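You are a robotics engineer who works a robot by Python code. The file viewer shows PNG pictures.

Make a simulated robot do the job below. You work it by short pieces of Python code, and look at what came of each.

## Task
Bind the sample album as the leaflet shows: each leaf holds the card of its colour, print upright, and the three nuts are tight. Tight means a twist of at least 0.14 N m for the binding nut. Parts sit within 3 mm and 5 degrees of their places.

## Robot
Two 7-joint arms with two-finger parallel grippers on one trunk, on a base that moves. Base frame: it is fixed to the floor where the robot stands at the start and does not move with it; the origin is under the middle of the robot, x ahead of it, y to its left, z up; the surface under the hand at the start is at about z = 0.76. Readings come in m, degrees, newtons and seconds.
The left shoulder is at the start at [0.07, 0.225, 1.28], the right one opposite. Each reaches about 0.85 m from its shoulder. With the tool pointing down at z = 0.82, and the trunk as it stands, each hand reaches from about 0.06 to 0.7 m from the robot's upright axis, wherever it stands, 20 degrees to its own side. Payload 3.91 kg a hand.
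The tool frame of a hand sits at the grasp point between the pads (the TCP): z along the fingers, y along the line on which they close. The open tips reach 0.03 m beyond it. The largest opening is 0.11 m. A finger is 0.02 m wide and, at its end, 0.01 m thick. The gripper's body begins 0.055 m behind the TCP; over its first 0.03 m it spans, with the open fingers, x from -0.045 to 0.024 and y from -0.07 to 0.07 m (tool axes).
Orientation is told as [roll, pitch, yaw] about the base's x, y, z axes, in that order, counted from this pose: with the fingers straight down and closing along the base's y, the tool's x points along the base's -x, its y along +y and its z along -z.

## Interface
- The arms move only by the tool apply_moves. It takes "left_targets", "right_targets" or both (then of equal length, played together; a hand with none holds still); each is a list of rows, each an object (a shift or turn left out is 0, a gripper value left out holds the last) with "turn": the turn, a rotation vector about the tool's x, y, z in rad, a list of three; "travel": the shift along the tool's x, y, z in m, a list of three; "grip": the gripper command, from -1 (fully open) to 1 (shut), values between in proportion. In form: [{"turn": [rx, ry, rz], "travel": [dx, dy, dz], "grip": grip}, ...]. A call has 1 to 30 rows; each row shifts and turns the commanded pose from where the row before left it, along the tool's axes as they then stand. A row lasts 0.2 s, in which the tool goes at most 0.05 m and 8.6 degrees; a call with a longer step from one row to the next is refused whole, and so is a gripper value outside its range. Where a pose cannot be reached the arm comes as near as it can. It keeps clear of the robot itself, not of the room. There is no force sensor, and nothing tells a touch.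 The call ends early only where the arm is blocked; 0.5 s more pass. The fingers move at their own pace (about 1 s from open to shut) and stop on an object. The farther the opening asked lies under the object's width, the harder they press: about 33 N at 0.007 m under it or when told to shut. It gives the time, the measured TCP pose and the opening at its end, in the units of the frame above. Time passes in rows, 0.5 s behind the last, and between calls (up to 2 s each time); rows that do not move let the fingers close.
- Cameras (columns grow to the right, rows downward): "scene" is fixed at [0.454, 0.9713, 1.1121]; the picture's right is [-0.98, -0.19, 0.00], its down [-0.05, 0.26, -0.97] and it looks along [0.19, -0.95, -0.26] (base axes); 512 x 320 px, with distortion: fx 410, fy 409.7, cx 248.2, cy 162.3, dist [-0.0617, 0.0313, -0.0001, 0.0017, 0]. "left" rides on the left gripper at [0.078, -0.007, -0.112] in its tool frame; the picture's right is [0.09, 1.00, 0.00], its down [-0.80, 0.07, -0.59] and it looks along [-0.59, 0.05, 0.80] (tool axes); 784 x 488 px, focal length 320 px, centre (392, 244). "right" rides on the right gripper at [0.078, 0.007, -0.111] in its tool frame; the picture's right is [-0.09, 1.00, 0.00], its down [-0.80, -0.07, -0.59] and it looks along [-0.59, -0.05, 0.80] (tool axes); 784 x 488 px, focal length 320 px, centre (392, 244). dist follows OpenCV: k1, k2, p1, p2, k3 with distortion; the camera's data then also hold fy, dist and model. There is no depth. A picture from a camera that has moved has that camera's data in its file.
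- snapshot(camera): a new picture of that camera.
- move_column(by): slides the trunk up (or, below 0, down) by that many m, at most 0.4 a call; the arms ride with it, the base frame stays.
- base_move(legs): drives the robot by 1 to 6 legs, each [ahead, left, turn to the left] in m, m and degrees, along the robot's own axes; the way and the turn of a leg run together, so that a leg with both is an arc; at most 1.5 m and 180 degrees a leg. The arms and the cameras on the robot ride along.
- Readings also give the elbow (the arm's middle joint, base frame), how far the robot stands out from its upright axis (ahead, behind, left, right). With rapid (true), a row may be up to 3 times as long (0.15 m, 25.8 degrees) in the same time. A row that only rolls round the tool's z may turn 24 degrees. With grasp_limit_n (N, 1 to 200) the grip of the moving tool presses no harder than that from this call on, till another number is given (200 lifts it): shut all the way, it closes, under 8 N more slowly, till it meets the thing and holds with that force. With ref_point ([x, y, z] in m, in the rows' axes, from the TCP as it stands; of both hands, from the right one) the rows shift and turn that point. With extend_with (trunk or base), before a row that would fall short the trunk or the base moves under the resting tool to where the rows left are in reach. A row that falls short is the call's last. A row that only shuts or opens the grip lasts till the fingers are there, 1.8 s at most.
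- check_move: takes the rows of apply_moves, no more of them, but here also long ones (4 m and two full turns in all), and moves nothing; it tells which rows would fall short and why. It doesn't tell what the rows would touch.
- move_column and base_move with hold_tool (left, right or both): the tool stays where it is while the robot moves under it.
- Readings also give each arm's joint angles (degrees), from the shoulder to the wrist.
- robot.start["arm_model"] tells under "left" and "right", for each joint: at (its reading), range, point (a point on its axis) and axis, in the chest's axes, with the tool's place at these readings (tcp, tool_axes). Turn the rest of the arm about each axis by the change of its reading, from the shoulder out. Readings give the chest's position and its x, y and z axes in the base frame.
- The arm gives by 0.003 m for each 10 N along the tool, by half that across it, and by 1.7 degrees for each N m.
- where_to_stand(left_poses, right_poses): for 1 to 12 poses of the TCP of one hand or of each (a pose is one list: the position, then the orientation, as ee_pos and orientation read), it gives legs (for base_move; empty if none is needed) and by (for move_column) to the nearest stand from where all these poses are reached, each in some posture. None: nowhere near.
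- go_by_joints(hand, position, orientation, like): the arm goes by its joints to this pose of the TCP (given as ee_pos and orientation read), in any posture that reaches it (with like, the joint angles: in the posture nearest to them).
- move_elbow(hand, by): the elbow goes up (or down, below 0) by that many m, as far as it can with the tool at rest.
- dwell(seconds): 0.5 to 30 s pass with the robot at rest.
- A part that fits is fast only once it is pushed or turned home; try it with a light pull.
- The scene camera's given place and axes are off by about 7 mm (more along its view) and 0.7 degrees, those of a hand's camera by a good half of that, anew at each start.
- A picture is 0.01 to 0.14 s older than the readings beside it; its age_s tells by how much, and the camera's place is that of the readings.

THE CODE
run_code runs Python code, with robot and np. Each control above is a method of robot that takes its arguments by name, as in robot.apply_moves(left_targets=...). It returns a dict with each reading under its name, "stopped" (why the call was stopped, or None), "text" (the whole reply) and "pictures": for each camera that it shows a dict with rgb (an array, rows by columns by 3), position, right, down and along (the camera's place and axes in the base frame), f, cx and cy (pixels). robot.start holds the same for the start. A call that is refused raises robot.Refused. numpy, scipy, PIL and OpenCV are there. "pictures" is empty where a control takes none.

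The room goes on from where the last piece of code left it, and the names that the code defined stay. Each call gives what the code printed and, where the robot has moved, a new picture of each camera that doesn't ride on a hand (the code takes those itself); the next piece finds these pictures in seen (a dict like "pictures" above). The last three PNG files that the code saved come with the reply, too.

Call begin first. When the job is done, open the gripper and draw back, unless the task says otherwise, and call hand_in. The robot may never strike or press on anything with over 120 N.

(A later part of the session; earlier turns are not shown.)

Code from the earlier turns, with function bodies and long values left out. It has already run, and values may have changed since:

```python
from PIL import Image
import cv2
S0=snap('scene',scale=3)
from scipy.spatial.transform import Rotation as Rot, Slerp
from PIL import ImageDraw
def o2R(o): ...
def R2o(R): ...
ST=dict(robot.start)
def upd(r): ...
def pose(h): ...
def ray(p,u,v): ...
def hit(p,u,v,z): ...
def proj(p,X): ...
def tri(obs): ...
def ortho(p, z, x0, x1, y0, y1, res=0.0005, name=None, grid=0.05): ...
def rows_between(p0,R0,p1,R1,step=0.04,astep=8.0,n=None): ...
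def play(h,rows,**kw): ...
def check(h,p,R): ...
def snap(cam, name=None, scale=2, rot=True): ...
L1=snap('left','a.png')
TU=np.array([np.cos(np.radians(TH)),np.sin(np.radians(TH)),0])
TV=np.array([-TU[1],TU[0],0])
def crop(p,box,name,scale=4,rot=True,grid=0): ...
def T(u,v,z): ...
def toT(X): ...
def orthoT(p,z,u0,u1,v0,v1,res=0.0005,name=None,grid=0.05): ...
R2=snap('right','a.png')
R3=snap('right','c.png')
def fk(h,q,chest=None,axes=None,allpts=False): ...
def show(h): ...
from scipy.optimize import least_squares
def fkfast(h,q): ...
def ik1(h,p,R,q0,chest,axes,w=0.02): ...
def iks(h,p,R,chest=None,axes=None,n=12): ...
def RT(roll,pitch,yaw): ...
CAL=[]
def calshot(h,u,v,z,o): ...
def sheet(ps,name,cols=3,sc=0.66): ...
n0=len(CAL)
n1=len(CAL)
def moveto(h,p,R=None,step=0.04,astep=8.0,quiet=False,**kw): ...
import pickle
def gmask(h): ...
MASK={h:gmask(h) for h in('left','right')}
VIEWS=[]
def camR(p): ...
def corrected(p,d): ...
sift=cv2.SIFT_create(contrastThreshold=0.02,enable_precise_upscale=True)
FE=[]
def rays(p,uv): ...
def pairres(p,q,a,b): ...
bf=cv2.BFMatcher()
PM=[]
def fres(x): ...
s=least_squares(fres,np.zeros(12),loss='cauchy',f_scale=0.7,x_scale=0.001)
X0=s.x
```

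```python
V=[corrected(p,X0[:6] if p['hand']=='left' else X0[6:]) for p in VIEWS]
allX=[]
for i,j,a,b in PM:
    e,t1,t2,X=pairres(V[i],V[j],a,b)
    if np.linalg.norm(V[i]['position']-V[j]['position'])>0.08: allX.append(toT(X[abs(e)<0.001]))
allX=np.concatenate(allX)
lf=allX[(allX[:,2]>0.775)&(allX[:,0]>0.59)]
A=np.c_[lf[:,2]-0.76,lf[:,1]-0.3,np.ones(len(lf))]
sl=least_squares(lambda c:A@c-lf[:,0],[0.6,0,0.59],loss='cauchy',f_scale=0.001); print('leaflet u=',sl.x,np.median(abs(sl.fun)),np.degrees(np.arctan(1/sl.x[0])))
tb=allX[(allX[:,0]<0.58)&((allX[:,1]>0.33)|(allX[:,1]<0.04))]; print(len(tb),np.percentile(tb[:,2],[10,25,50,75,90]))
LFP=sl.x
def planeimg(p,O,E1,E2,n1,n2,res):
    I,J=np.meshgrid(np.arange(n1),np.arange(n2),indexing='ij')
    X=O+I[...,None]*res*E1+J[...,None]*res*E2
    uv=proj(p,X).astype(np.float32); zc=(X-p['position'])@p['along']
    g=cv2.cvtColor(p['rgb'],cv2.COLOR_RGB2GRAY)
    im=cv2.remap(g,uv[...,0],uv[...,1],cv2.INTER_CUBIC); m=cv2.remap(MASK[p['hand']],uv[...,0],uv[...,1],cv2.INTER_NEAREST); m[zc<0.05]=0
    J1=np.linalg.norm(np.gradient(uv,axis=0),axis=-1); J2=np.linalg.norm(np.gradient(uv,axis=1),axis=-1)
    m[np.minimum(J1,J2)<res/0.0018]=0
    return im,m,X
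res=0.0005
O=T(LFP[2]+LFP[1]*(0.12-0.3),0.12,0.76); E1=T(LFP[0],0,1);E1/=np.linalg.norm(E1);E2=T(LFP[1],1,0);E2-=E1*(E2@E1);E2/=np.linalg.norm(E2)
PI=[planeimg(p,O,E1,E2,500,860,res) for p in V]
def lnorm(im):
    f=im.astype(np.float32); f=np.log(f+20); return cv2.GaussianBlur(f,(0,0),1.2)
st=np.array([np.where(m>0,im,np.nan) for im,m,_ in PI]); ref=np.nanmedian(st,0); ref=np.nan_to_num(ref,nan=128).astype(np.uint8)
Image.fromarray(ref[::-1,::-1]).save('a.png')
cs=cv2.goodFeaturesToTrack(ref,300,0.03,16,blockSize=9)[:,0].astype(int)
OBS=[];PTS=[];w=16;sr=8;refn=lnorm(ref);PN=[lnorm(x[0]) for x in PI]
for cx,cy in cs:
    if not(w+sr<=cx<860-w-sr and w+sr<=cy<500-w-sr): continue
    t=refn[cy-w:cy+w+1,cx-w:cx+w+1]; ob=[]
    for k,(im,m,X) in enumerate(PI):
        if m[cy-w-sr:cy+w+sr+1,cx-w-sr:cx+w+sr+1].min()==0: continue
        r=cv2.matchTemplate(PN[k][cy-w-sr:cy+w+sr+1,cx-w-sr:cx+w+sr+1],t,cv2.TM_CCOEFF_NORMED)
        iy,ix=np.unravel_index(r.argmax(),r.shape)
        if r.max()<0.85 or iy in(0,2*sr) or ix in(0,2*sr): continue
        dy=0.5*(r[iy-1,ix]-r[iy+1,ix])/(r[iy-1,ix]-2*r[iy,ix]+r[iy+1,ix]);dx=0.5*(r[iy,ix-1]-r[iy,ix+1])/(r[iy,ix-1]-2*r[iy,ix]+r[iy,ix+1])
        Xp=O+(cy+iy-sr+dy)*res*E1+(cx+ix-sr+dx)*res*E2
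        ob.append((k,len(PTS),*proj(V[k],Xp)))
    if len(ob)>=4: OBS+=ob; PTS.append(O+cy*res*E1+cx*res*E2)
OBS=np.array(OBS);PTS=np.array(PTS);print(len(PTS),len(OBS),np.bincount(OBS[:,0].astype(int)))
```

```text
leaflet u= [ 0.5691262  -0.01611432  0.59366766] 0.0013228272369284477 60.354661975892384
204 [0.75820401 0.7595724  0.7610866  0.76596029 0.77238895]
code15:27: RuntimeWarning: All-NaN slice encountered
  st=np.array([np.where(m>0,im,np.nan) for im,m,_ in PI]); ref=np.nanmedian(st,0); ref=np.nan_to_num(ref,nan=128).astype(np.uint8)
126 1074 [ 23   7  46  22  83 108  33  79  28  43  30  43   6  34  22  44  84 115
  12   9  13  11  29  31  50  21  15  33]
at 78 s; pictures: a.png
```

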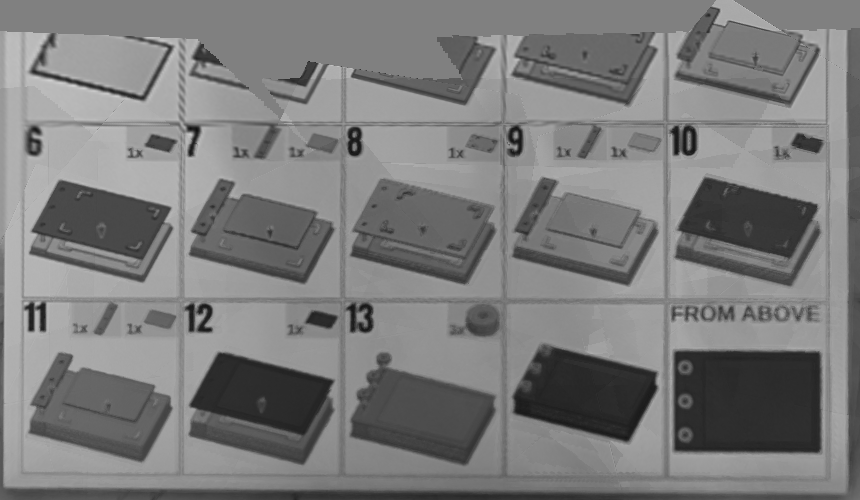

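```python
def planeobs(V,O,E1,E2,n1,n2,res,pts=None,w=16,sr=10,thr=0.85,name=None):
    PI=[planeimg(p,O,E1,E2,n1,n2,res) for p in V]
    st=np.array([np.where(m>0,im,np.nan) for im,m,_ in PI])
    import warnings
    with warnings.catch_warnings():
        warnings.simplefilter('ignore'); ref=np.nan_to_num(np.nanmedian(st,0),nan=128).astype(np.uint8)
    if name: Image.fromarray(ref[::-1,::-1]).save(name)
    if pts is None: return ref
    refn=lnorm(ref);PN=[lnorm(x[0]) for x in PI]; out=[]
    for X in pts:
        cy=int(round((X-O)@E1/res));cx=int(round((X-O)@E2/res))
        if not(w+sr<=cx<n2-w-sr and w+sr<=cy<n1-w-sr): continue
        t=refn[cy-w:cy+w+1,cx-w:cx+w+1]; ob=[]
        for k,(im,m,_) in enumerate(PI):
            if m[cy-w-sr:cy+w+sr+1,cx-w-sr:cx+w+sr+1].min()==0: continue
            r=cv2.matchTemplate(PN[k][cy-w-sr:cy+w+sr+1,cx-w-sr:cx+w+sr+1],t,cv2.TM_CCOEFF_NORMED)
            iy,ix=np.unravel_index(r.argmax(),r.shape)
            if r.max()<thr or iy in(0,2*sr) or ix in(0,2*sr): continue
            dy=0.5*(r[iy-1,ix]-r[iy+1,ix])/(r[iy-1,ix]-2*r[iy,ix]+r[iy+1,ix]);dx=0.5*(r[iy,ix-1]-r[iy,ix+1])/(r[iy,ix-1]-2*r[iy,ix]+r[iy,ix+1])
            ob.append((k,*proj(V[k],O+(cy+iy-sr+dy)*res*E1+(cx+ix-sr+dx)*res*E2)))
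        if len(ob)>=3: out.append((O+cy*res*E1+cx*res*E2,ob))
    return out
planeobs(V,T(0.36,0.03,0.771),TU,TV,460,640,0.0005,name='a.png')
planeobs(V,T(0.36,0.3,0.760),TU,TV,500,700,0.0005,name='b.png')
```

```text
at 78 s; pictures: a.png, b.png
```

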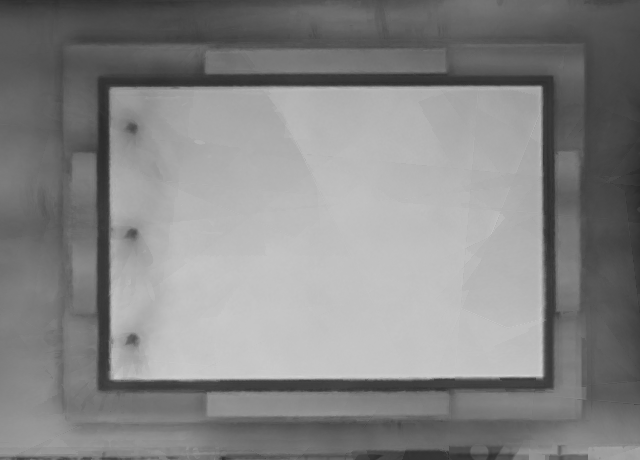

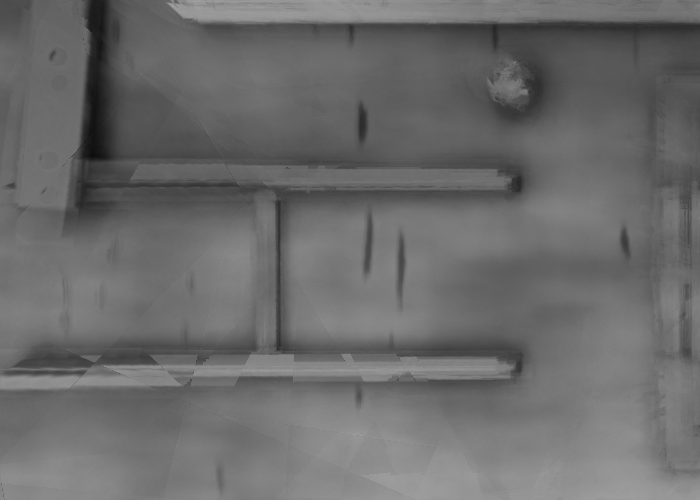

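```python
def pa(c,r): return T(0.36+(459-r)*0.0005,0.03+(639-c)*0.0005,0.771)
def pb(c,r): return T(0.36+(499-r)*0.0005,0.3+(699-c)*0.0005,0.760)
ex=planeobs(V,T(0.36,0.03,0.771),TU,TV,460,640,0.0005,pts=[pa(109,86),pa(542,86),pa(542,378),pa(109,379)],w=12,sr=8)
ncorner=len(ex)
ex+=planeobs(V,T(0.36,0.3,0.760),TU,TV,500,700,0.0005,pts=[pb(362,122),pb(624,243),pb(385,258)],w=26,sr=8,thr=0.8)
print([len(o) for _,o in ex])
OB2=OBS.tolist();PT2=PTS.tolist()
for X,ob in ex:
    for k,u,v in ob:
        for _ in range(3): OB2.append((k,len(PT2),u,v))
    PT2.append(X)
OB2=np.array(OB2);PT2=np.array(PT2)
vi=OB2[:,0].astype(int);pi_=OB2[:,1].astype(int);nv=len(VIEWS);npt=len(PT2)
C0=np.array([p['position'] for p in VIEWS]);RC0=np.array([camR(p) for p in VIEWS]);isr=np.array([p['hand']=='right' for p in VIEWS]);TCPS=np.array([p['tcp'][0] for p in VIEWS])
def ba(x,useF=False):
    m=np.where(isr[:,None],x[6:12],x[:6]); f=np.where(isr,x[13],x[12])*useF+319.6
    dv=x[14:14+6*nv].reshape(nv,6); X=x[14+6*nv:].reshape(-1,3)
    C=C0+np.einsum('nij,nj->ni',RC0,m[:,:3]); Rc=RC0@Rot.from_rotvec(m[:,3:]).as_matrix()
    Rd=Rot.from_rotvec(dv[:,3:]).as_matrix(); C=TCPS+np.einsum('nij,nj->ni',Rd,C-TCPS)+dv[:,:3]; Rc=Rd@Rc
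    Y=np.einsum('nji,nj->ni',Rc[vi],X[pi_]-C[vi])
    r=(np.c_[392+f[vi]*Y[:,0]/Y[:,2],244+f[vi]*Y[:,1]/Y[:,2]]-OB2[:,2:])/0.25
    r=r/np.sqrt(1+(r**2).sum(1,keepdims=True)/9)
    return np.r_[r.ravel(),(dv[:,:3]/0.0005).ravel(),(dv[:,3:]/np.radians(0.1)).ravel(),x[12:14]/5]
x0=np.r_[X0,0,0,np.zeros(6*nv),PT2.ravel()]
for useF in (True,False):
    s=least_squares(ba,x0,args=(useF,),x_scale='jac',max_nfev=30)
    cov=np.linalg.inv(s.jac.T@s.jac); sd=np.sqrt(np.diag(cov))
    dv=s.x[14:14+6*nv].reshape(nv,6)
    print('res px',np.median(abs(s.fun[:2*len(OB2)]))*0.25,'pos',np.round(s.x[[0,1,2,6,7,8]]*1000,2),'rot',np.round(np.degrees(s.x[[3,4,5,9,10,11]]),2),'f',s.x[12:14])
    print('sd',np.round(sd[[0,1,2,6,7,8]]*1000,2),np.round(np.degrees(sd[[3,4,5,9,10,11]]),2),sd[12:14])
    print('pose dev',dv[:,:3].std(0)*1000,np.degrees(dv[:,3:].std(0)))
    print(np.round(toT(s.x[14+6*nv:].reshape(-1,3)[len(PTS):]),4))
print(np.round(np.c_[toT(dv[:,:3])*1000,np.degrees(dv[:,3:])],2))
```

```text
[23, 12, 3, 8, 9, 18, 10]
res px 0.051159858418042305 pos [-1.18  3.06  0.84  0.47  0.75 -6.92] rot [-0.01  0.39 -0.81 -0.37 -0.03 -0.17] f [0.23200988 0.12597924]
sd [0.23 0.4  0.43 0.25 0.4  0.46] [0.04 0.05 0.05 0.04 0.05 0.06] [0.22064701 0.22216082]
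pose dev [0.5867983 0.5632546 0.5759359] [0.05155865 0.06253314 0.051429  ]
[[0.546  0.2947 0.772 ]
 [0.5463 0.079  0.7721]
 [0.401  0.0784 0.7719]
 [0.4003 0.2946 0.7714]
 [0.5482 0.4689 0.7591]
 [0.4879 0.3378 0.7591]
 [0.4793 0.4571 0.7593]]
res px 0.05232391204887796 pos [-1.19  3.04  1.01  0.47  0.73 -6.83] rot [-0.01  0.39 -0.81 -0.38 -0.03 -0.17] f [-2.54267618e-19  7.62111673e-19]
sd [0.23 0.4  0.4  0.25 0.4  0.43] [0.04 0.05 0.05 0.04 0.05 0.05] [5. 5.]
pose dev [0.58473214 0.56105608 0.57213786] [0.0516733  0.0619703  0.05140911]
[[0.546  0.2947 0.772 ]
 [0.5463 0.0789 0.772 ]
 [0.4009 0.0783 0.7718]
 [0.4003 0.2946 0.7714]
 [0.5482 0.469  0.7591]
 [0.4879 0.3378 0.759 ]
 [0.4793 0.4572 0.7592]]
[[-0.6   0.07 -0.26  0.06  0.08 -0.02]
 [ 0.11 -0.13  0.63 -0.05 -0.02  0.12]
 [-0.04 -0.07 -0.24  0.02 -0.02 -0.03]
 [-0.02 -0.01 -0.71  0.02  0.01 -0.04]
 [-0.11 -0.81 -0.15  0.03 -0.13  0.02]
 [-0.66  0.07 -0.26  0.09 -0.04  0.03]
 [-0.82  0.17  0.82  0.06 -0.01  0.12]
 [ 1.43 -0.16  0.26 -0.08 -0.06 -0.01]
 [ 1.41 -0.88  1.2  -0.1  -0.03 -0.05]
 [ 0.54  0.39 -0.16 -0.06 -0.    0.06]
 [-0.18 -0.14 -0.19  0.02  0.01 -0.02]
 [-0.65  0.36 -0.33  0.07  0.1  -0.06]
 [ 1.3  -0.28 -0.42 -0.05 -0.19 -0.03]
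 [ 0.38 -0.98  0.12  0.01 -0.05  0.08]
 [-0.15 -0.16  0.03 -0.03 -0.01 -0.01]
 [-0.29  0.14  0.72  0.02  0.    0.01]
 [ 0.52  1.31 -0.46  0.01  0.07 -0.01]
 [-0.55  0.11 -0.56  0.02  0.05 -0.01]
 [-0.12 -0.99 -0.05  0.07  0.   -0.  ]
 [-0.2  -0.39  0.41 -0.02  0.    0.02]
 [ 0.35  0.79  0.12  0.05 -0.06  0.04]
 [-0.18 -0.    0.29 -0.04 -0.02  0.09]
 [-0.21 -0.36  1.29 -0.01  0.04 -0.02]
 [-0.73  0.49 -1.45  0.08  0.11  0.05]
 [ 0.66  0.89 -0.45  0.03  0.02 -0.03]
 [-0.35  0.35  0.22  0.05  0.   -0.06]
 [-0.49 -0.18 -0.41  0.1   0.02 -0.  ]
 [-0.36  0.4  -0.05 -0.    0.03 -0.09]]
at 78 s; pictures: none, as the robot has not moved
```

```python
MOUNT={'left':s.x[:6].copy(),'right':s.x[6:12].copy()}
dv=s.x[14:14+6*nv].reshape(nv,6)
VB=[]
for k,p in enumerate(VIEWS):
    q=corrected(p,MOUNT[p['hand']]); Rd=Rot.from_rotvec(dv[k,3:]).as_matrix()
    q['position']=TCPS[k]+Rd@(q['position']-TCPS[k])+dv[k,:3]
    for a in('right','down','along'): q[a]=Rd@q[a]
    VB.append(q)
WPTS=s.x[14+6*nv:].reshape(-1,3).copy()
def snap(cam,name=None,scale=2,rot=True):
    r=upd(robot.snapshot(camera=cam)); p=r['pictures'][cam]
    if cam!='scene':
        p=corrected(p,MOUNT[cam]); p['hand']=cam; p['tcp']=pose(cam); p['both']={h:pose(h) for h in('left','right')}
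    if name:
        im=Image.fromarray(p['rgb'])
        if scale!=1: im=im.resize((int(im.width*scale),int(im.height*scale)),Image.LANCZOS)
        if rot and cam!='scene': im=im.rotate(180)
        im.save(name)
    return p
def overlay(p,segs,box,name,scale=4,rot=True,grid=0,col=(0,255,0,255)):
    im=crop(p,box,None,scale,rot,grid); d=ImageDraw.Draw(im,'RGBA')
    for sg in segs:
        uv=proj(p,np.array(sg)); c=(uv-[box[0],box[1]]+.5)*scale
        if rot: c=np.array([im.width,im.height])-c
        if len(c)==1: d.ellipse([c[0,0]-2,c[0,1]-2,c[0,0]+2,c[0,1]+2],fill=col)
        else: d.line([tuple(x) for x in c],fill=col)
    if name: im.save(name)
    return im
def hstack(ims,name):
    im=Image.new('RGB',(sum(i.width for i in ims),max(i.height for i in ims))); x=0
    for i in ims: im.paste(i,(x,0)); x+=i.width
    if name: im.save(name)
    return im
def vstack(ims,name):
    im=Image.new('RGB',(max(i.width for i in ims),sum(i.height for i in ims))); y=0
    for i in ims: im.paste(i,(0,y)); y+=i.height
    if name: im.save(name)
    return im
ims=[]
for p in(corrected(VIEWS[4],MOUNT['left']),corrected(VIEWS[-5],MOUNT['right'])):
    P_,R_=p['tcp']; sg=[]
    for sy in(-1,1):
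        sg.append([P_+R_@np.array(a) for a in[(-0.01,sy*0.055,-0.02),(-0.01,sy*0.055,0.03),(0.01,sy*0.055,0.03),(0.01,sy*0.055,-0.02)]])
    ims.append(overlay(p,sg,(160,140,640,300),None,3))
vstack(ims,'a.png')
POST=[T(0.526,0.2835,0.772),T(0.4733,0.2833,0.772),T(0.420,0.2835,0.772)]
ims=[]
for k in(2,1,len(VB)-3,len(VB)-5):
    p=VB[k]; c_=proj(p,POST[1]+[0,0,0.02]).astype(int); b=(max(0,c_[0]-95),max(0,c_[1]-80)); b=b+(b[0]+190,b[1]+160)
    ims.append(overlay(p,[[X+[0,0,z]] for X in POST for z in(0,0.01,0.02,0.03,0.04,0.05)],b,None,4))
vstack([hstack(ims[:2],None),hstack(ims[2:],None)],'b.png')
```

```text
at 78 s; pictures: a.png, b.png
```

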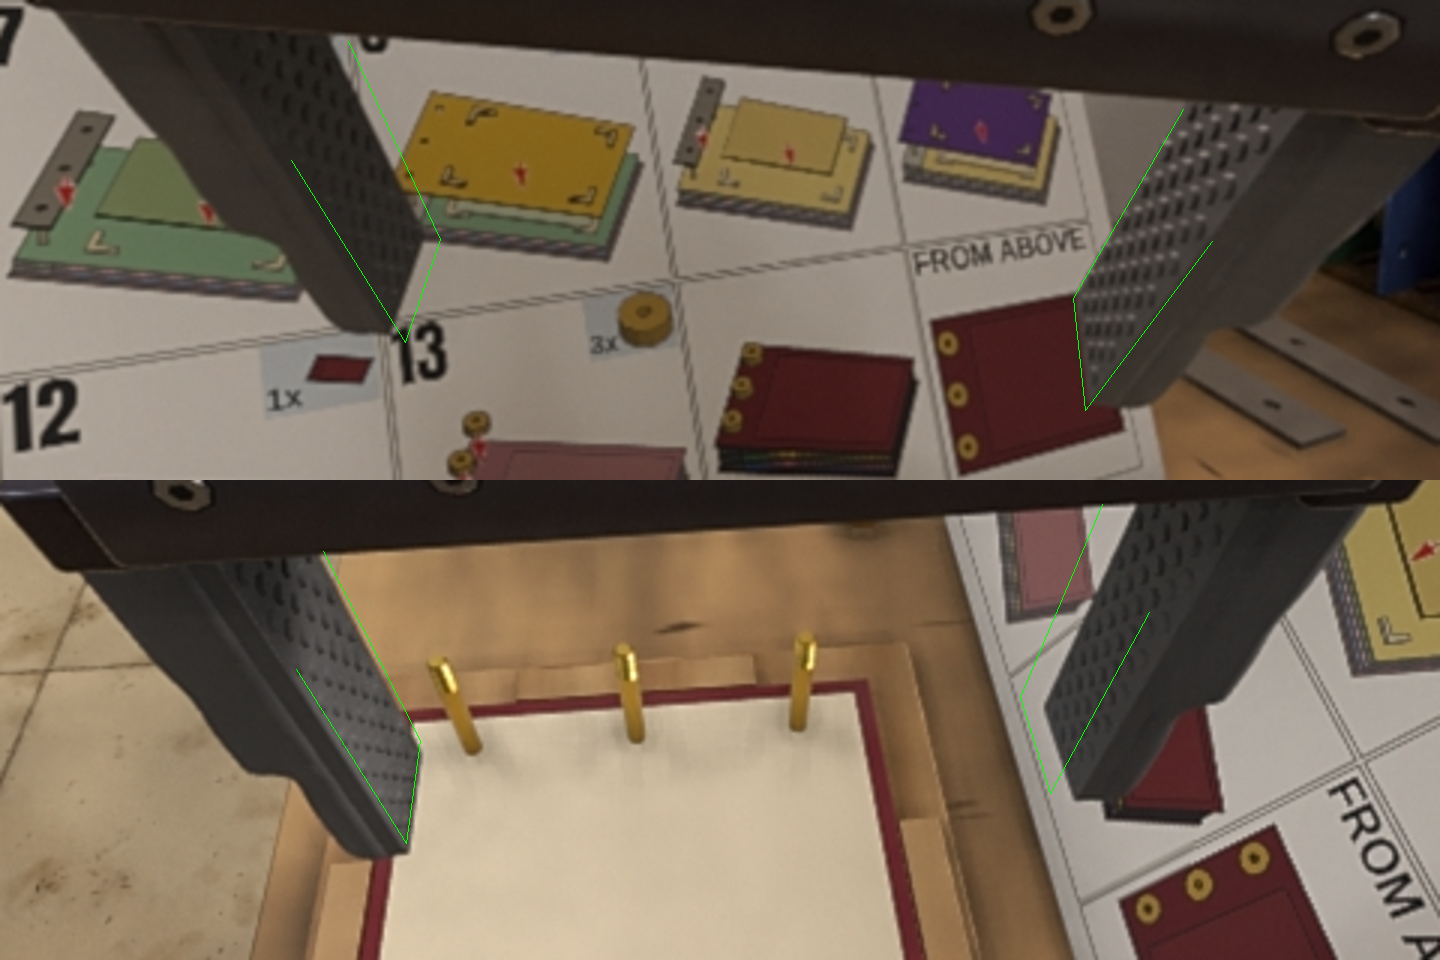

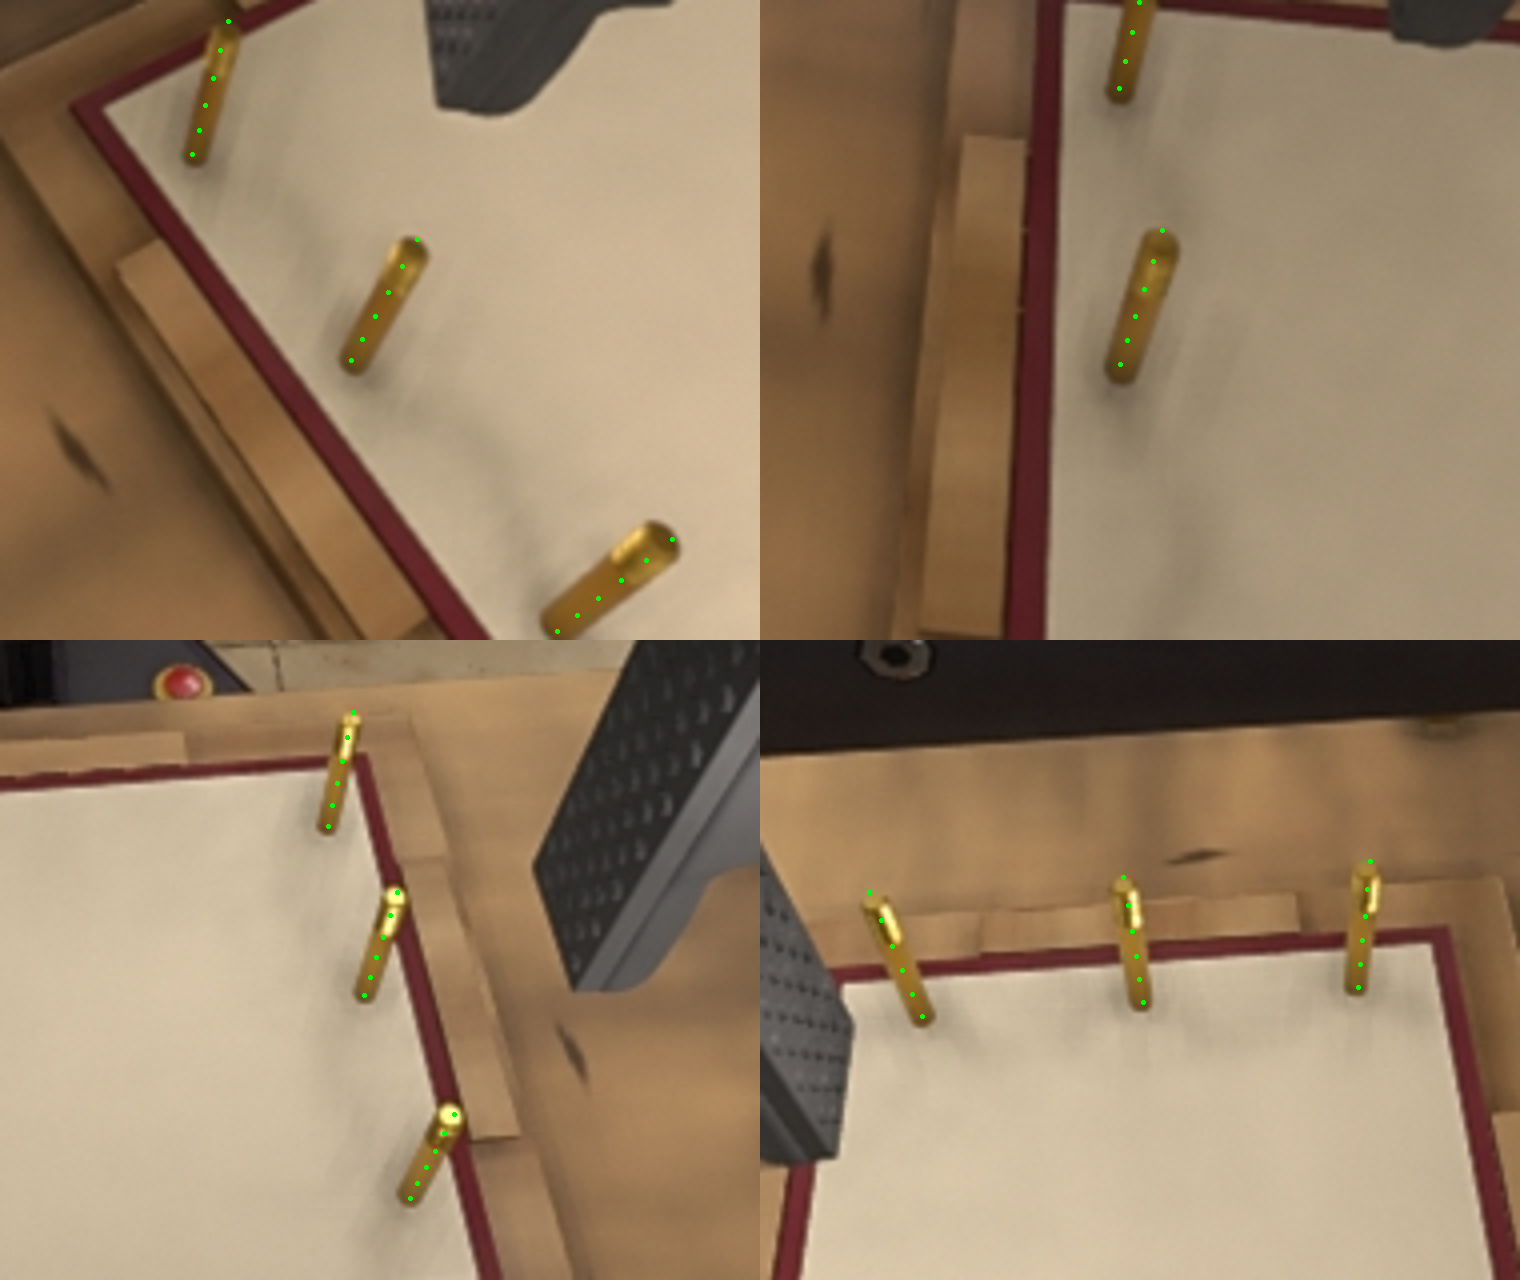

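```python
moveto('right',T(0.48,0.08,1.02),RT(0,0,260))
moveto('right',T(0.47,-0.05,1.0),RT(0,0,270))
A1=snap('right','a.png')
moveto('right',T(0.47,-0.05,1.0),RT(0,0,180))
moveto('right',T(0.47,-0.05,1.0),RT(0,0,90))
A2=snap('right','b.png')
moveto('right',T(0.58,-0.15,1.02),RT(0,0,90))
A3=snap('right','c.png')
```

```text
right T [0.4812 0.08   1.0189] [0.1, 0.1, -118.3] gap 0.1099 q [112.0, 16.4, -117.5, 96.2, -66.6, 18.3, -91.5] stop None
right T [ 0.4685 -0.0498  1.0011] [0.0, 0.3, -108.3] gap 0.1099 q [115.9, 36.7, -126.6, 106.9, -64.3, 13.7, -113.3] stop None
right T [ 0.4714 -0.0494  0.9989] [0.1, -0.4, 162.0] gap 0.1099 q [107.6, 39.6, -115.6, 104.4, -73.0, 9.5, -27.2] stop None
right T [ 0.4698 -0.052   0.9993] [-0.7, 0.1, 71.7] gap 0.1099 q [108.9, 39.8, -117.2, 105.8, -71.6, 9.1, 64.1] stop None
right T [ 0.5802 -0.1481  1.0195] [0.0, 0.0, 71.6] gap 0.1099 q [109.8, 35.1, -124.1, 74.5, -72.4, 21.3, 37.8] stop None
at 89 s; pictures: scene, a.png, b.png, c.png
```

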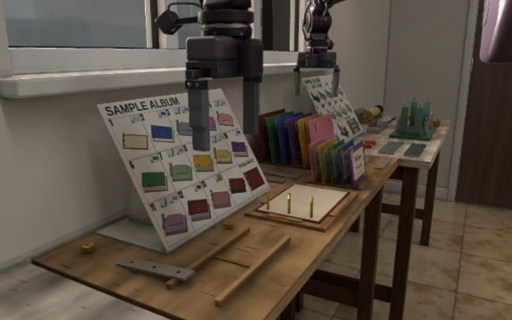

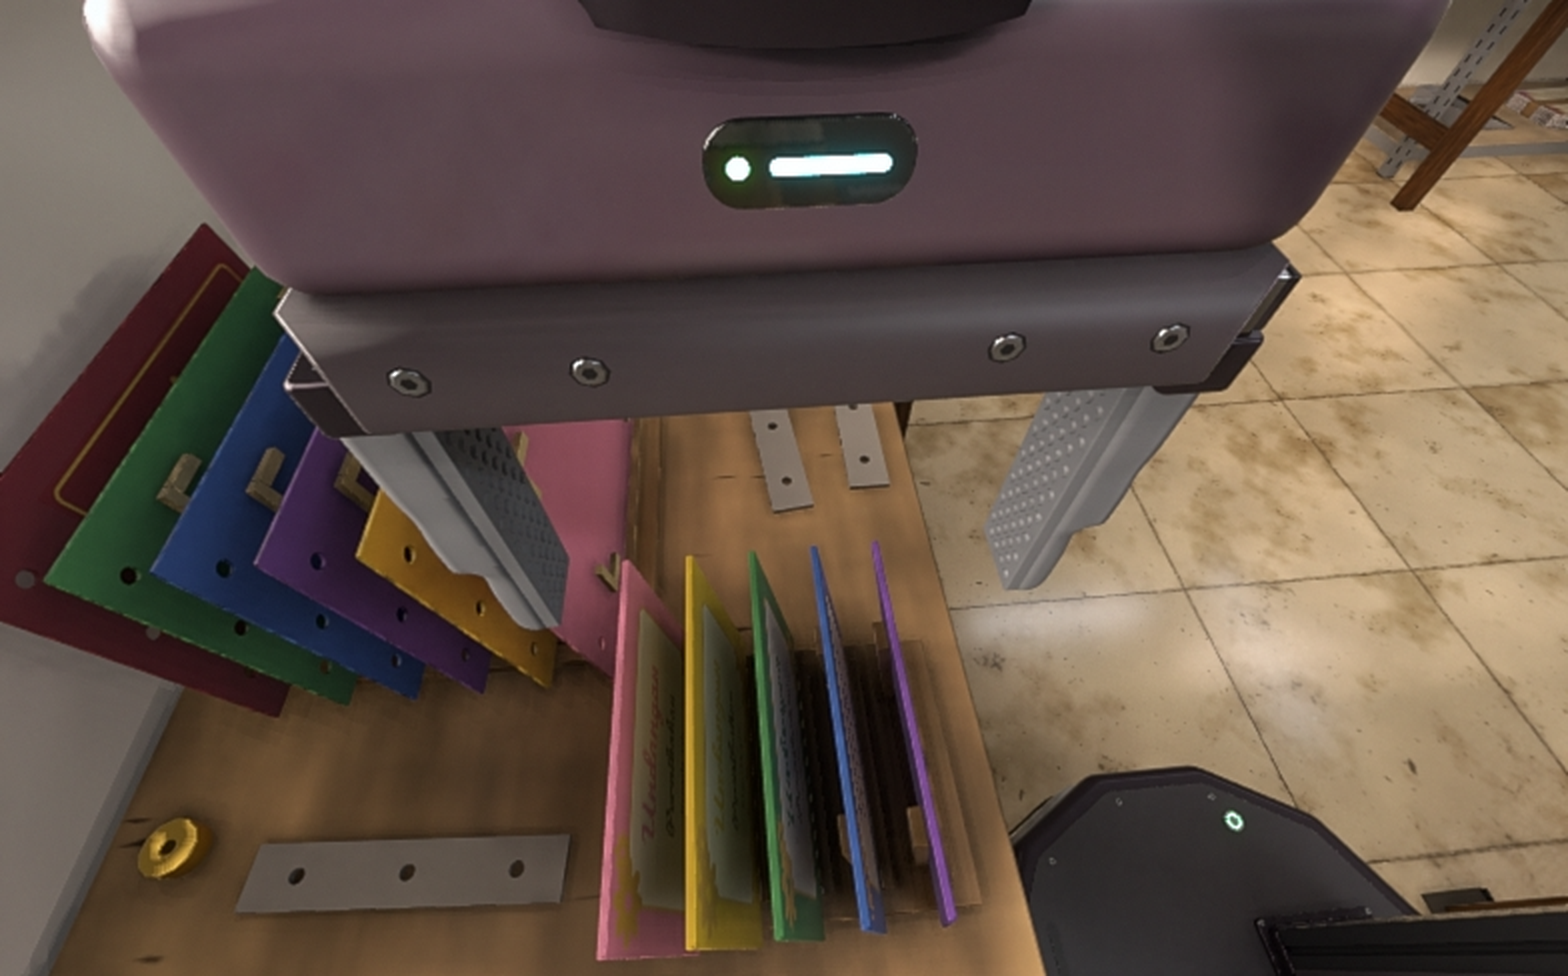

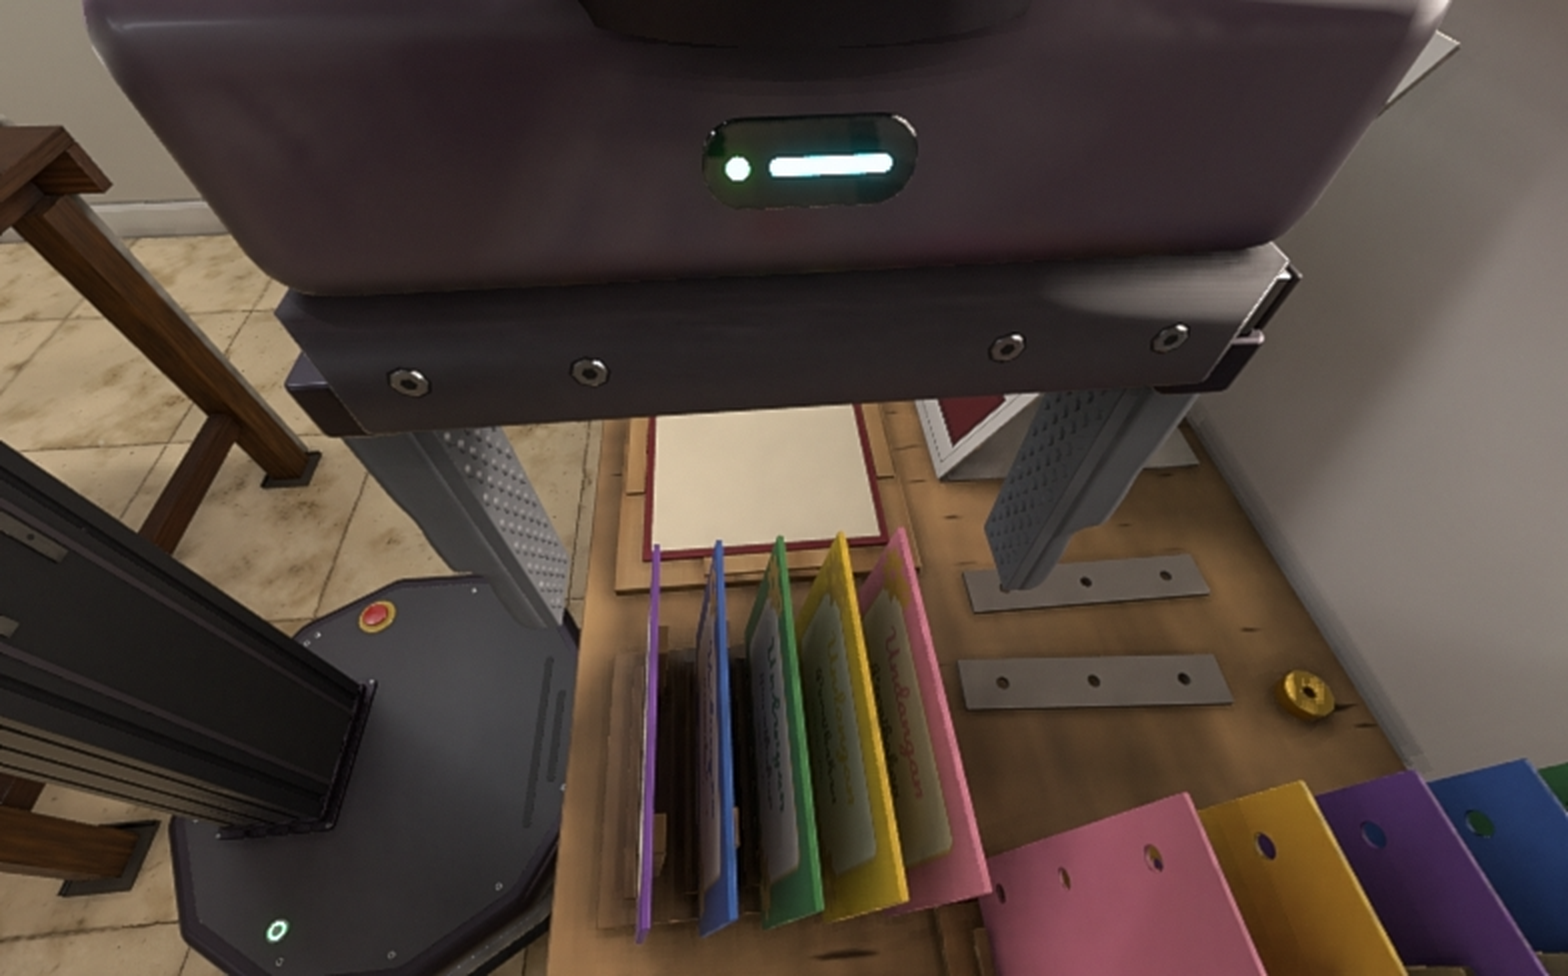

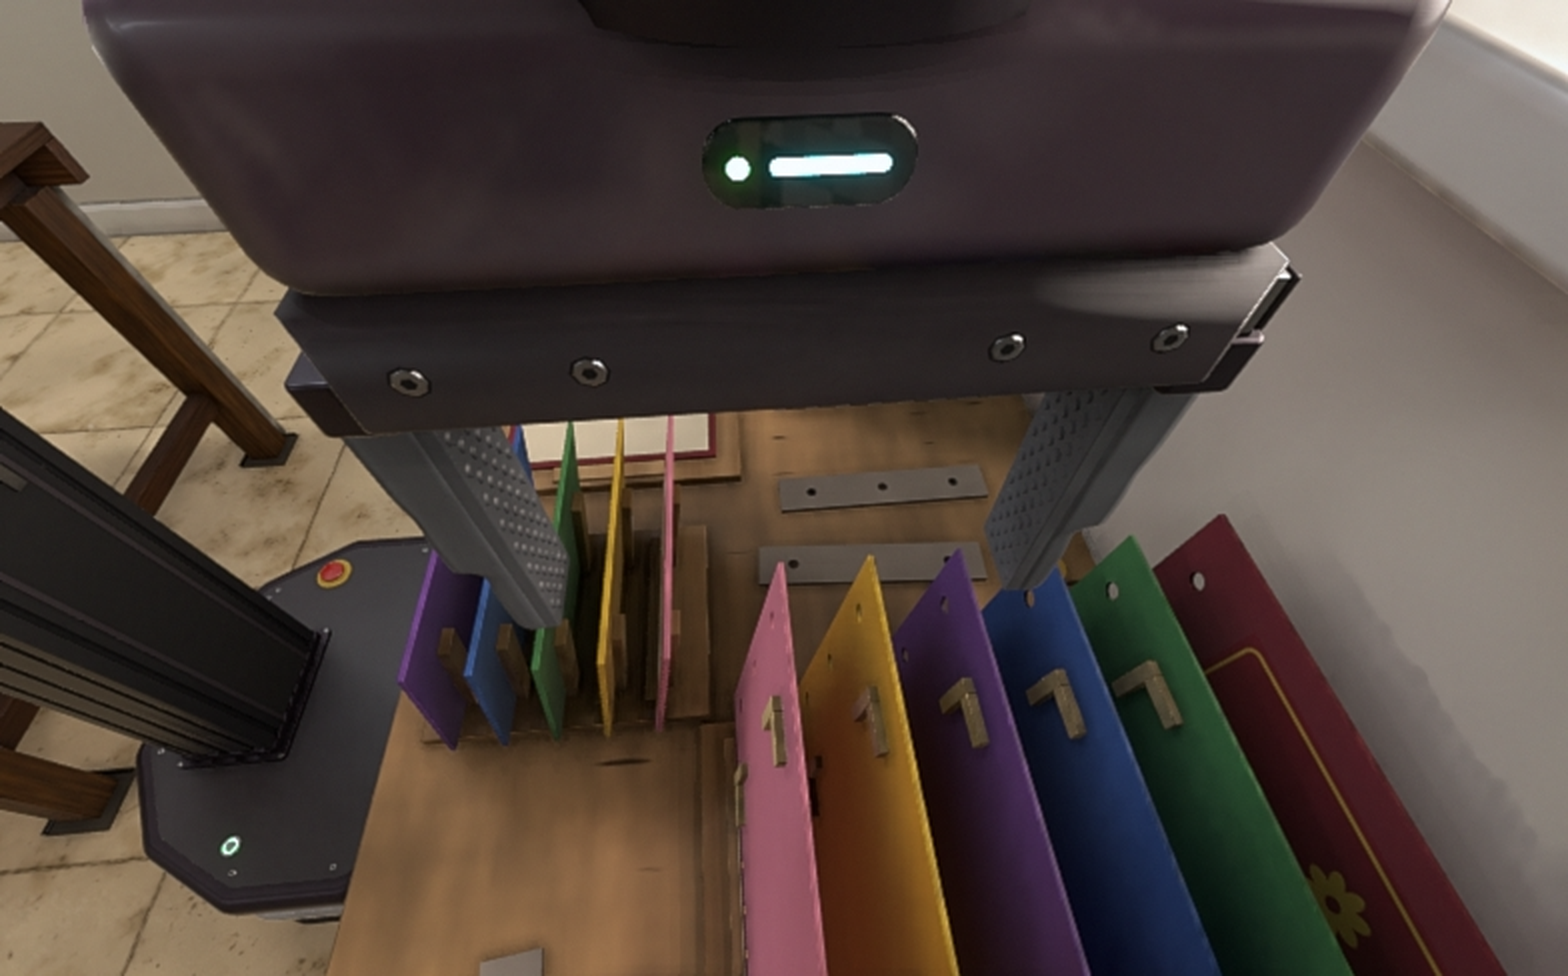

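```python
def D(p,x,y): return (p,783.5-x/2,487.5-y/2)
def t2(*obs):
    X,e=tri([D(*o) for o in obs]); print(np.round(toT(X),4),[tuple(map(float,a)) for a in e]); return X
R3c=corrected(R3,MOUNT['right']);R2c=corrected(R2,MOUNT['right']);L1c=corrected(L1,MOUNT['left'])
print('leaf top-left'); 
t2((A3,781,563),(A2,1187,794),(R3c,889,620));t2((A3,871,556),(A2,1303,781),(A1,358,555));t2((A3,959,550),(A2,1416,771),(A1,256,563));t2((A2,1526,760),(A1,152,572),(R3c,851,440));t2((A3,1132,536),(A1,47,581))
print('cover'); print(toT(hit(*D(A3,1223,515),0.9215)))
print('leaf top-right'); 
for xy in[(1357,581),(1312,518),(1273,462),(1237,413)]: print(toT(hit(*D(R3c,*xy),0.9205)))
print('bottom-left'); t2((A1,547,687),(R3c,858,710));t2((A1,484,693),(R3c,851,655));t2((A1,417,700),(R3c,842,606));t2((A1,349,705),(R3c,834,562));t2((A1,279,716),(R3c,825,521))
print('cards left');
for a,b in zip([(950,921),(866,930),(780,939),(691,949),(602,958)],[(657,546),(719,541),(780,537),(841,533),(902,528)]): t2((A1,*a),(A2,*b))
print('cards right');
for a,b in zip([(875,542),(814,547),(753,552),(690,557),(626,562)],[(645,936),(732,917),(817,909),(902,900),(986,891)]): t2((A1,*a),(A2,*b))
print('card bottom'); t2((A3,453,747),(R2c,690,707)); t2((A3,505,744),(R2c,693,659))
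print('nut',end=' '); t2((A1,169,845),(A2,1309,691))
print('strip1 holes'); t2((A1,297,875),(A2,1184,678));t2((A1,407,872),(A2,1093,680));t2((A1,517,868),(A2,1003,682))
print('strip2 holes'); t2((A3,952,481),(A2,1165,575),(R3c,639,555));t2((A3,882,486),(A2,1085,581),(R3c,635,619));t2((A3,811,491),(R3c,631,692))
print('wall',toT(hit(*D(A2,1300,620),0.759)),toT(hit(*D(A1,130,800),0.759)))
```

```text
leaf top-left
[ 0.5846 -0.1036  0.9165] [(-1.0, 0.5), (1.1, 0.8), (-0.9, -0.5)]
[ 0.6203 -0.1038  0.9168] [(-0.4, 0.3), (1.0, -0.2), (0.2, 0.3)]
[ 0.6563 -0.1039  0.9164] [(-0.6, 0.3), (1.1, 0.1), (-0.2, 0.4)]
[ 0.6936 -0.1033  0.9152] [(1.2, 0.8), (0.5, -0.5), (-0.8, 0.2)]
[ 0.7288 -0.103   0.9154] [(-0.1, 0.1), (-0.2, 0.0)]
cover
[ 0.76569315 -0.09998505  0.9215    ]
leaf top-right
[ 0.58366023 -0.31911074  0.9205    ]
[ 0.61869074 -0.31897613  0.9205    ]
[ 0.65429428 -0.31936164  0.9205    ]
[ 0.6897742  -0.31870298  0.9205    ]
bottom-left
[ 0.594  -0.104   0.7686] [(-1.1, 0.1), (0.2, 0.9)]
[ 0.6324 -0.1062  0.7616] [(-0.0, 0.0), (0.0, 0.0)]
[ 0.6692 -0.1054  0.7618] [(0.2, -0.0), (-0.0, -0.1)]
[ 0.7028 -0.1039  0.767 ] [(0.2, -0.0), (-0.0, -0.1)]
[ 0.7422 -0.1025  0.7629] [(0.6, -0.1), (-0.1, -0.3)]
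cards left
[0.4209 0.0234 0.8695] [(0.9, -0.0), (0.6, 0.1)]
[0.4488 0.0234 0.8701] [(1.2, 0.0), (0.9, 0.1)]
[0.4766 0.0233 0.8698] [(1.3, 0.0), (0.9, 0.0)]
[0.5049 0.0234 0.8693] [(1.2, 0.0), (0.8, -0.0)]
[0.533  0.0233 0.8701] [(1.8, 0.0), (1.2, -0.1)]
cards right
[ 0.4204 -0.1218  0.868 ] [(1.0, -0.1), (1.4, 0.0)]
[ 0.4488 -0.1195  0.8716] [(0.7, -0.0), (0.9, 0.0)]
[ 0.4764 -0.1198  0.8708] [(0.5, 0.0), (0.8, -0.0)]
[ 0.5045 -0.1198  0.8705] [(0.4, 0.0), (0.5, -0.0)]
[ 0.5329 -0.1198  0.8703] [(0.2, 0.0), (0.2, -0.0)]
card bottom
[ 0.4006 -0.1194  0.7697] [(-0.1, 0.2), (-0.1, -0.0)]
[ 0.4292 -0.1196  0.7701] [(-0.3, 1.0), (-0.8, -0.2)]
nut [ 0.7617 -0.0401  0.7758] [(0.7, 0.1), (0.6, -0.1)]
strip1 holes
[ 0.704  -0.0239  0.7648] [(0.8, 0.1), (0.7, -0.1)]
[ 0.6518 -0.0206  0.7649] [(0.6, 0.0), (0.5, -0.1)]
[ 0.5998 -0.0176  0.7659] [(1.0, 0.1), (0.8, -0.1)]
strip2 holes
[0.7216 0.0404 0.7669] [(-0.4, 0.2), (0.6, 0.2), (-0.4, -0.1)]
[0.6701 0.0409 0.7661] [(-0.4, 0.2), (0.6, 0.2), (-0.4, 0.0)]
[0.618  0.0413 0.7653] [(-0.3, 0.2), (-0.2, -0.3)]
wall [0.79734682 0.0068247  0.759     ] [ 0.80480454 -0.06648444  0.759     ]
at 89 s; pictures: none, as the robot has not moved
```

```python
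def uz(obs):
    A=[];b=[]
    for p,u,v in obs:
        d=toT(ray(p,u,v));c=toT(p['position']);n=np.array([d[2],-d[0]]);n/=np.linalg.norm(n);A.append(n);b.append(n@c[[0,2]])
    x=np.linalg.lstsq(np.array(A),np.array(b),rcond=None)[0]; return np.round(x,4),np.round(np.array(A)@x-b,4)
def S3(x,y): return (S0,x/3-.5,y/3-.5)
print('sill top front',uz([D(R3c,100,82),D(L1c,1480,358),S3(60,247)]))
print('sill bottom front',uz([D(R3c,100,128),D(L1c,1480,405),S3(60,287)]))
print('sill/wall',uz([D(R3c,100,160),D(A3,1450,190)]))
for p in (R3c,L1c,A3): print(toT(p['position']))
sg=[[T(u,v,z) for v in np.linspace(-0.6,0.8,30)] for u,z in[(0.80,0.759),(0.74,1.06),(0.74,1.03)]]
def vis(p,sg): return [[X for X in s if (X-p['position'])@p['along']>0.05] for s in sg]
vstack([hstack([overlay(p,vis(p,sg),(0,0,784,488),None,1) for p in(R3c,L1c)],None),hstack([overlay(p,vis(p,sg),(0,0,784,488),None,1) for p in(A3,A1)],None)],'a.png')
crop(A3,(380,90,600,260),'b.png',6)
```

```text
sill top front (array([0.7632, 1.0755]), array([ 0.0009,  0.005 , -0.0059]))
sill bottom front (array([0.7872, 1.0501]), array([ 0.0002,  0.0035, -0.0036]))
sill/wall (array([0.8796, 0.9956]), array([0., 0.]))
[ 0.46523082 -0.0446631   1.18001104]
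[0.38141379 0.33440588 1.08838311]
[ 0.57350342 -0.23153748  1.1377249 ]
at 89 s; pictures: a.png, b.png
```

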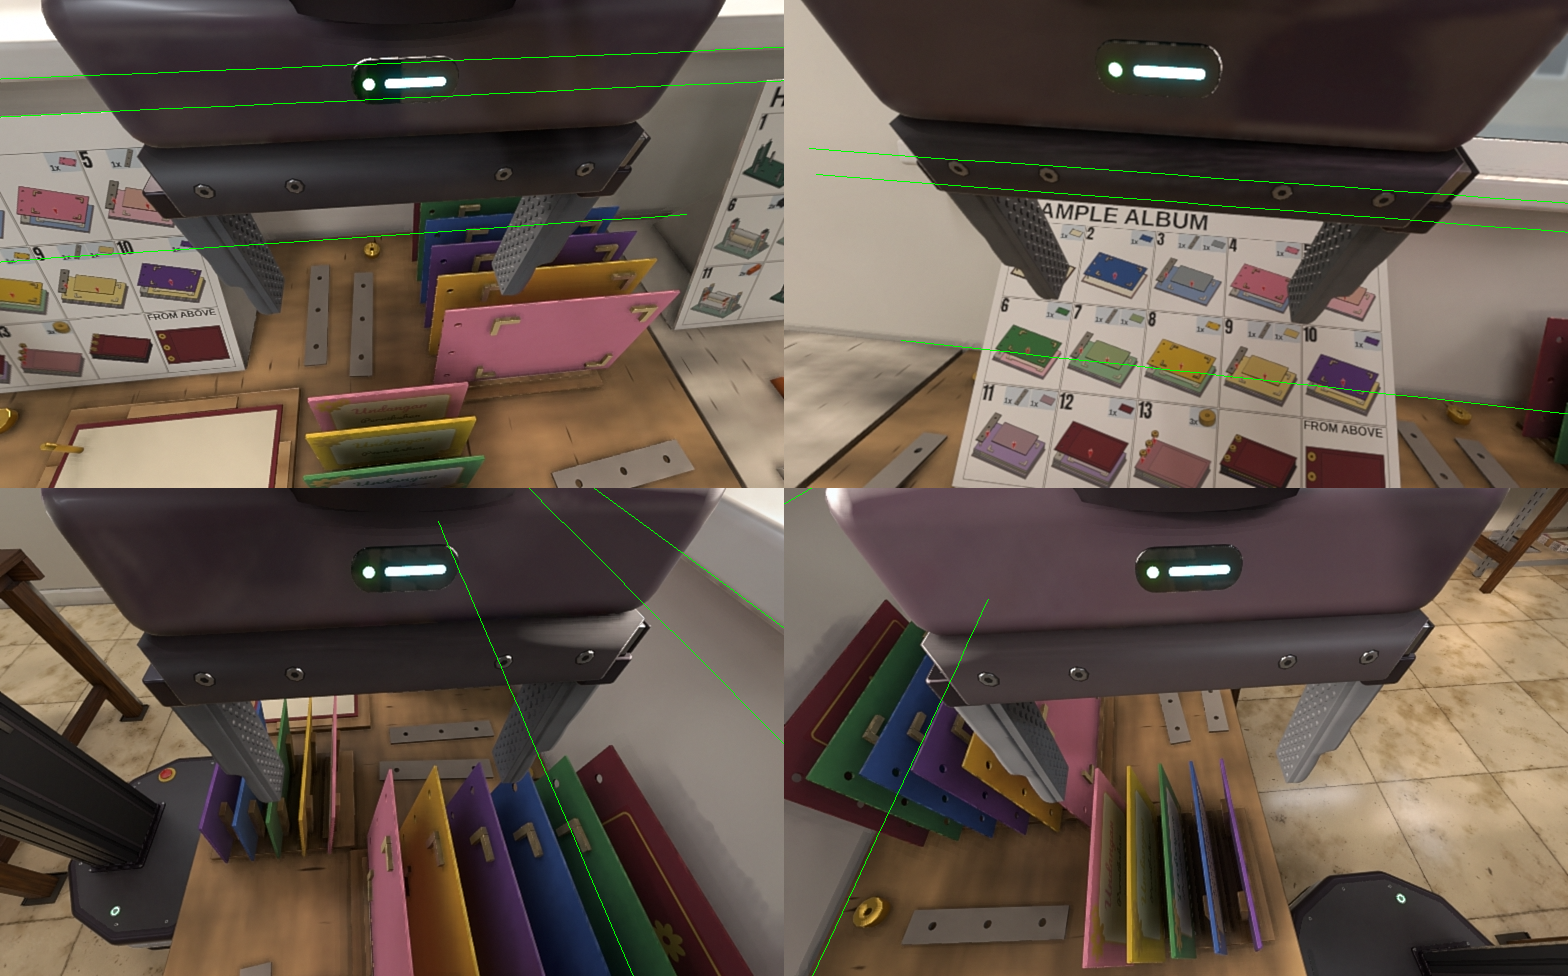

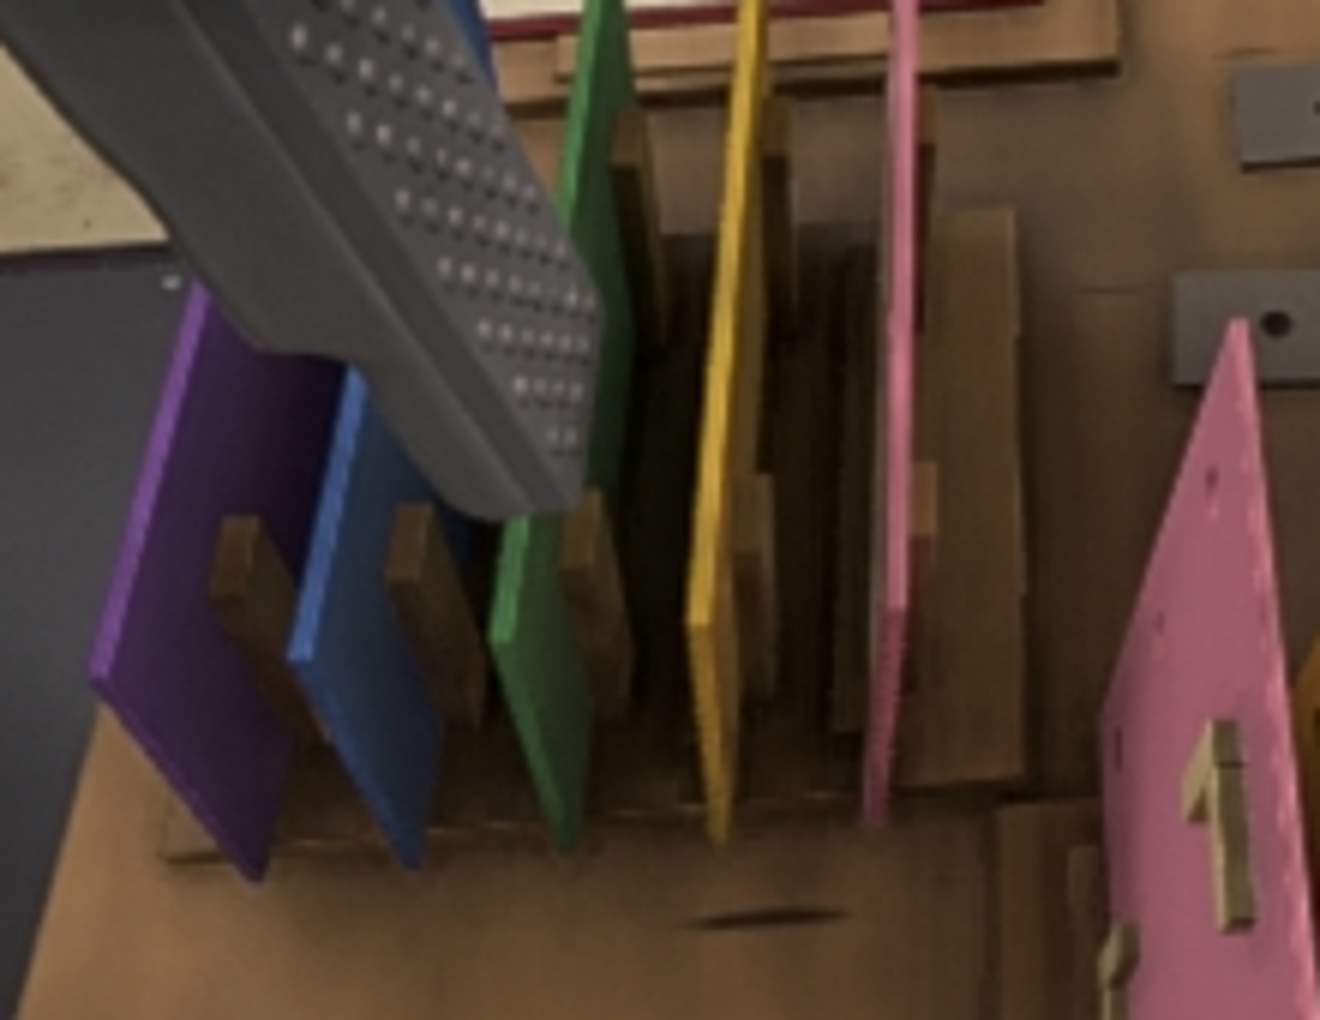

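```python
moveto('right',T(0.55,-0.08,1.02),RT(0,0,180))
moveto('right',T(0.60,-0.03,1.0),RT(0,0,270))
moveto('right',T(0.62,-0.03,0.90),RT(0,-12,270))
A4=snap('right','a.png')
moveto('right',T(0.55,-0.03,1.02),RT(0,0,270))
moveto('left',T(0.45,0.62,1.0),RT(0,0,-90))
moveto('left',T(0.50,0.62,0.98),RT(0,-20,0))
B1=snap('left','b.png')
moveto('left',T(0.58,0.64,0.96),RT(0,-65,0))
B2=snap('left','c.png')
```

```text
right T [ 0.5497 -0.0791  1.0201] [0.0, -0.2, 161.5] gap 0.1099 q [114.4, 31.0, -127.8, 86.4, -66.6, 22.2, -36.9] stop None
right T [ 0.599  -0.0312  1.0007] [0.0, -0.2, -108.3] gap 0.1099 q [108.0, 17.2, -127.9, 68.9, -65.3, 27.2, -128.3] stop None
right T [ 0.6208 -0.028   0.8984] [-0.5, -12.0, -108.0] gap 0.1099 q [89.2, 0.7, -130.9, 41.0, -69.3, 21.0, -135.9] stop None
right T [ 0.5497 -0.0323  1.0206] [0.6, 0.2, -107.9] gap 0.1099 q [106.7, 28.5, -115.6, 84.4, -73.3, 15.7, -125.3] stop None
left T [0.4476 0.6204 0.9984] [-0.1, 0.0, -108.2] gap 0.11 q [118.9, 74.2, -129.7, 88.0, -78.5, 7.8, 12.1] stop None
left T [0.4992 0.6185 0.981 ] [0.0, -19.9, -18.3] gap 0.11 q [111.1, 82.7, -122.3, 93.8, -58.7, -2.0, 100.7] stop None
left T [0.5809 0.6398 0.9611] [-0.6, -65.0, -17.6] gap 0.11 q [92.1, 83.8, -132.7, 90.4, 15.8, -6.1, 92.9] stop None
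at 106 s; pictures: scene, a.png, b.png, c.png
```

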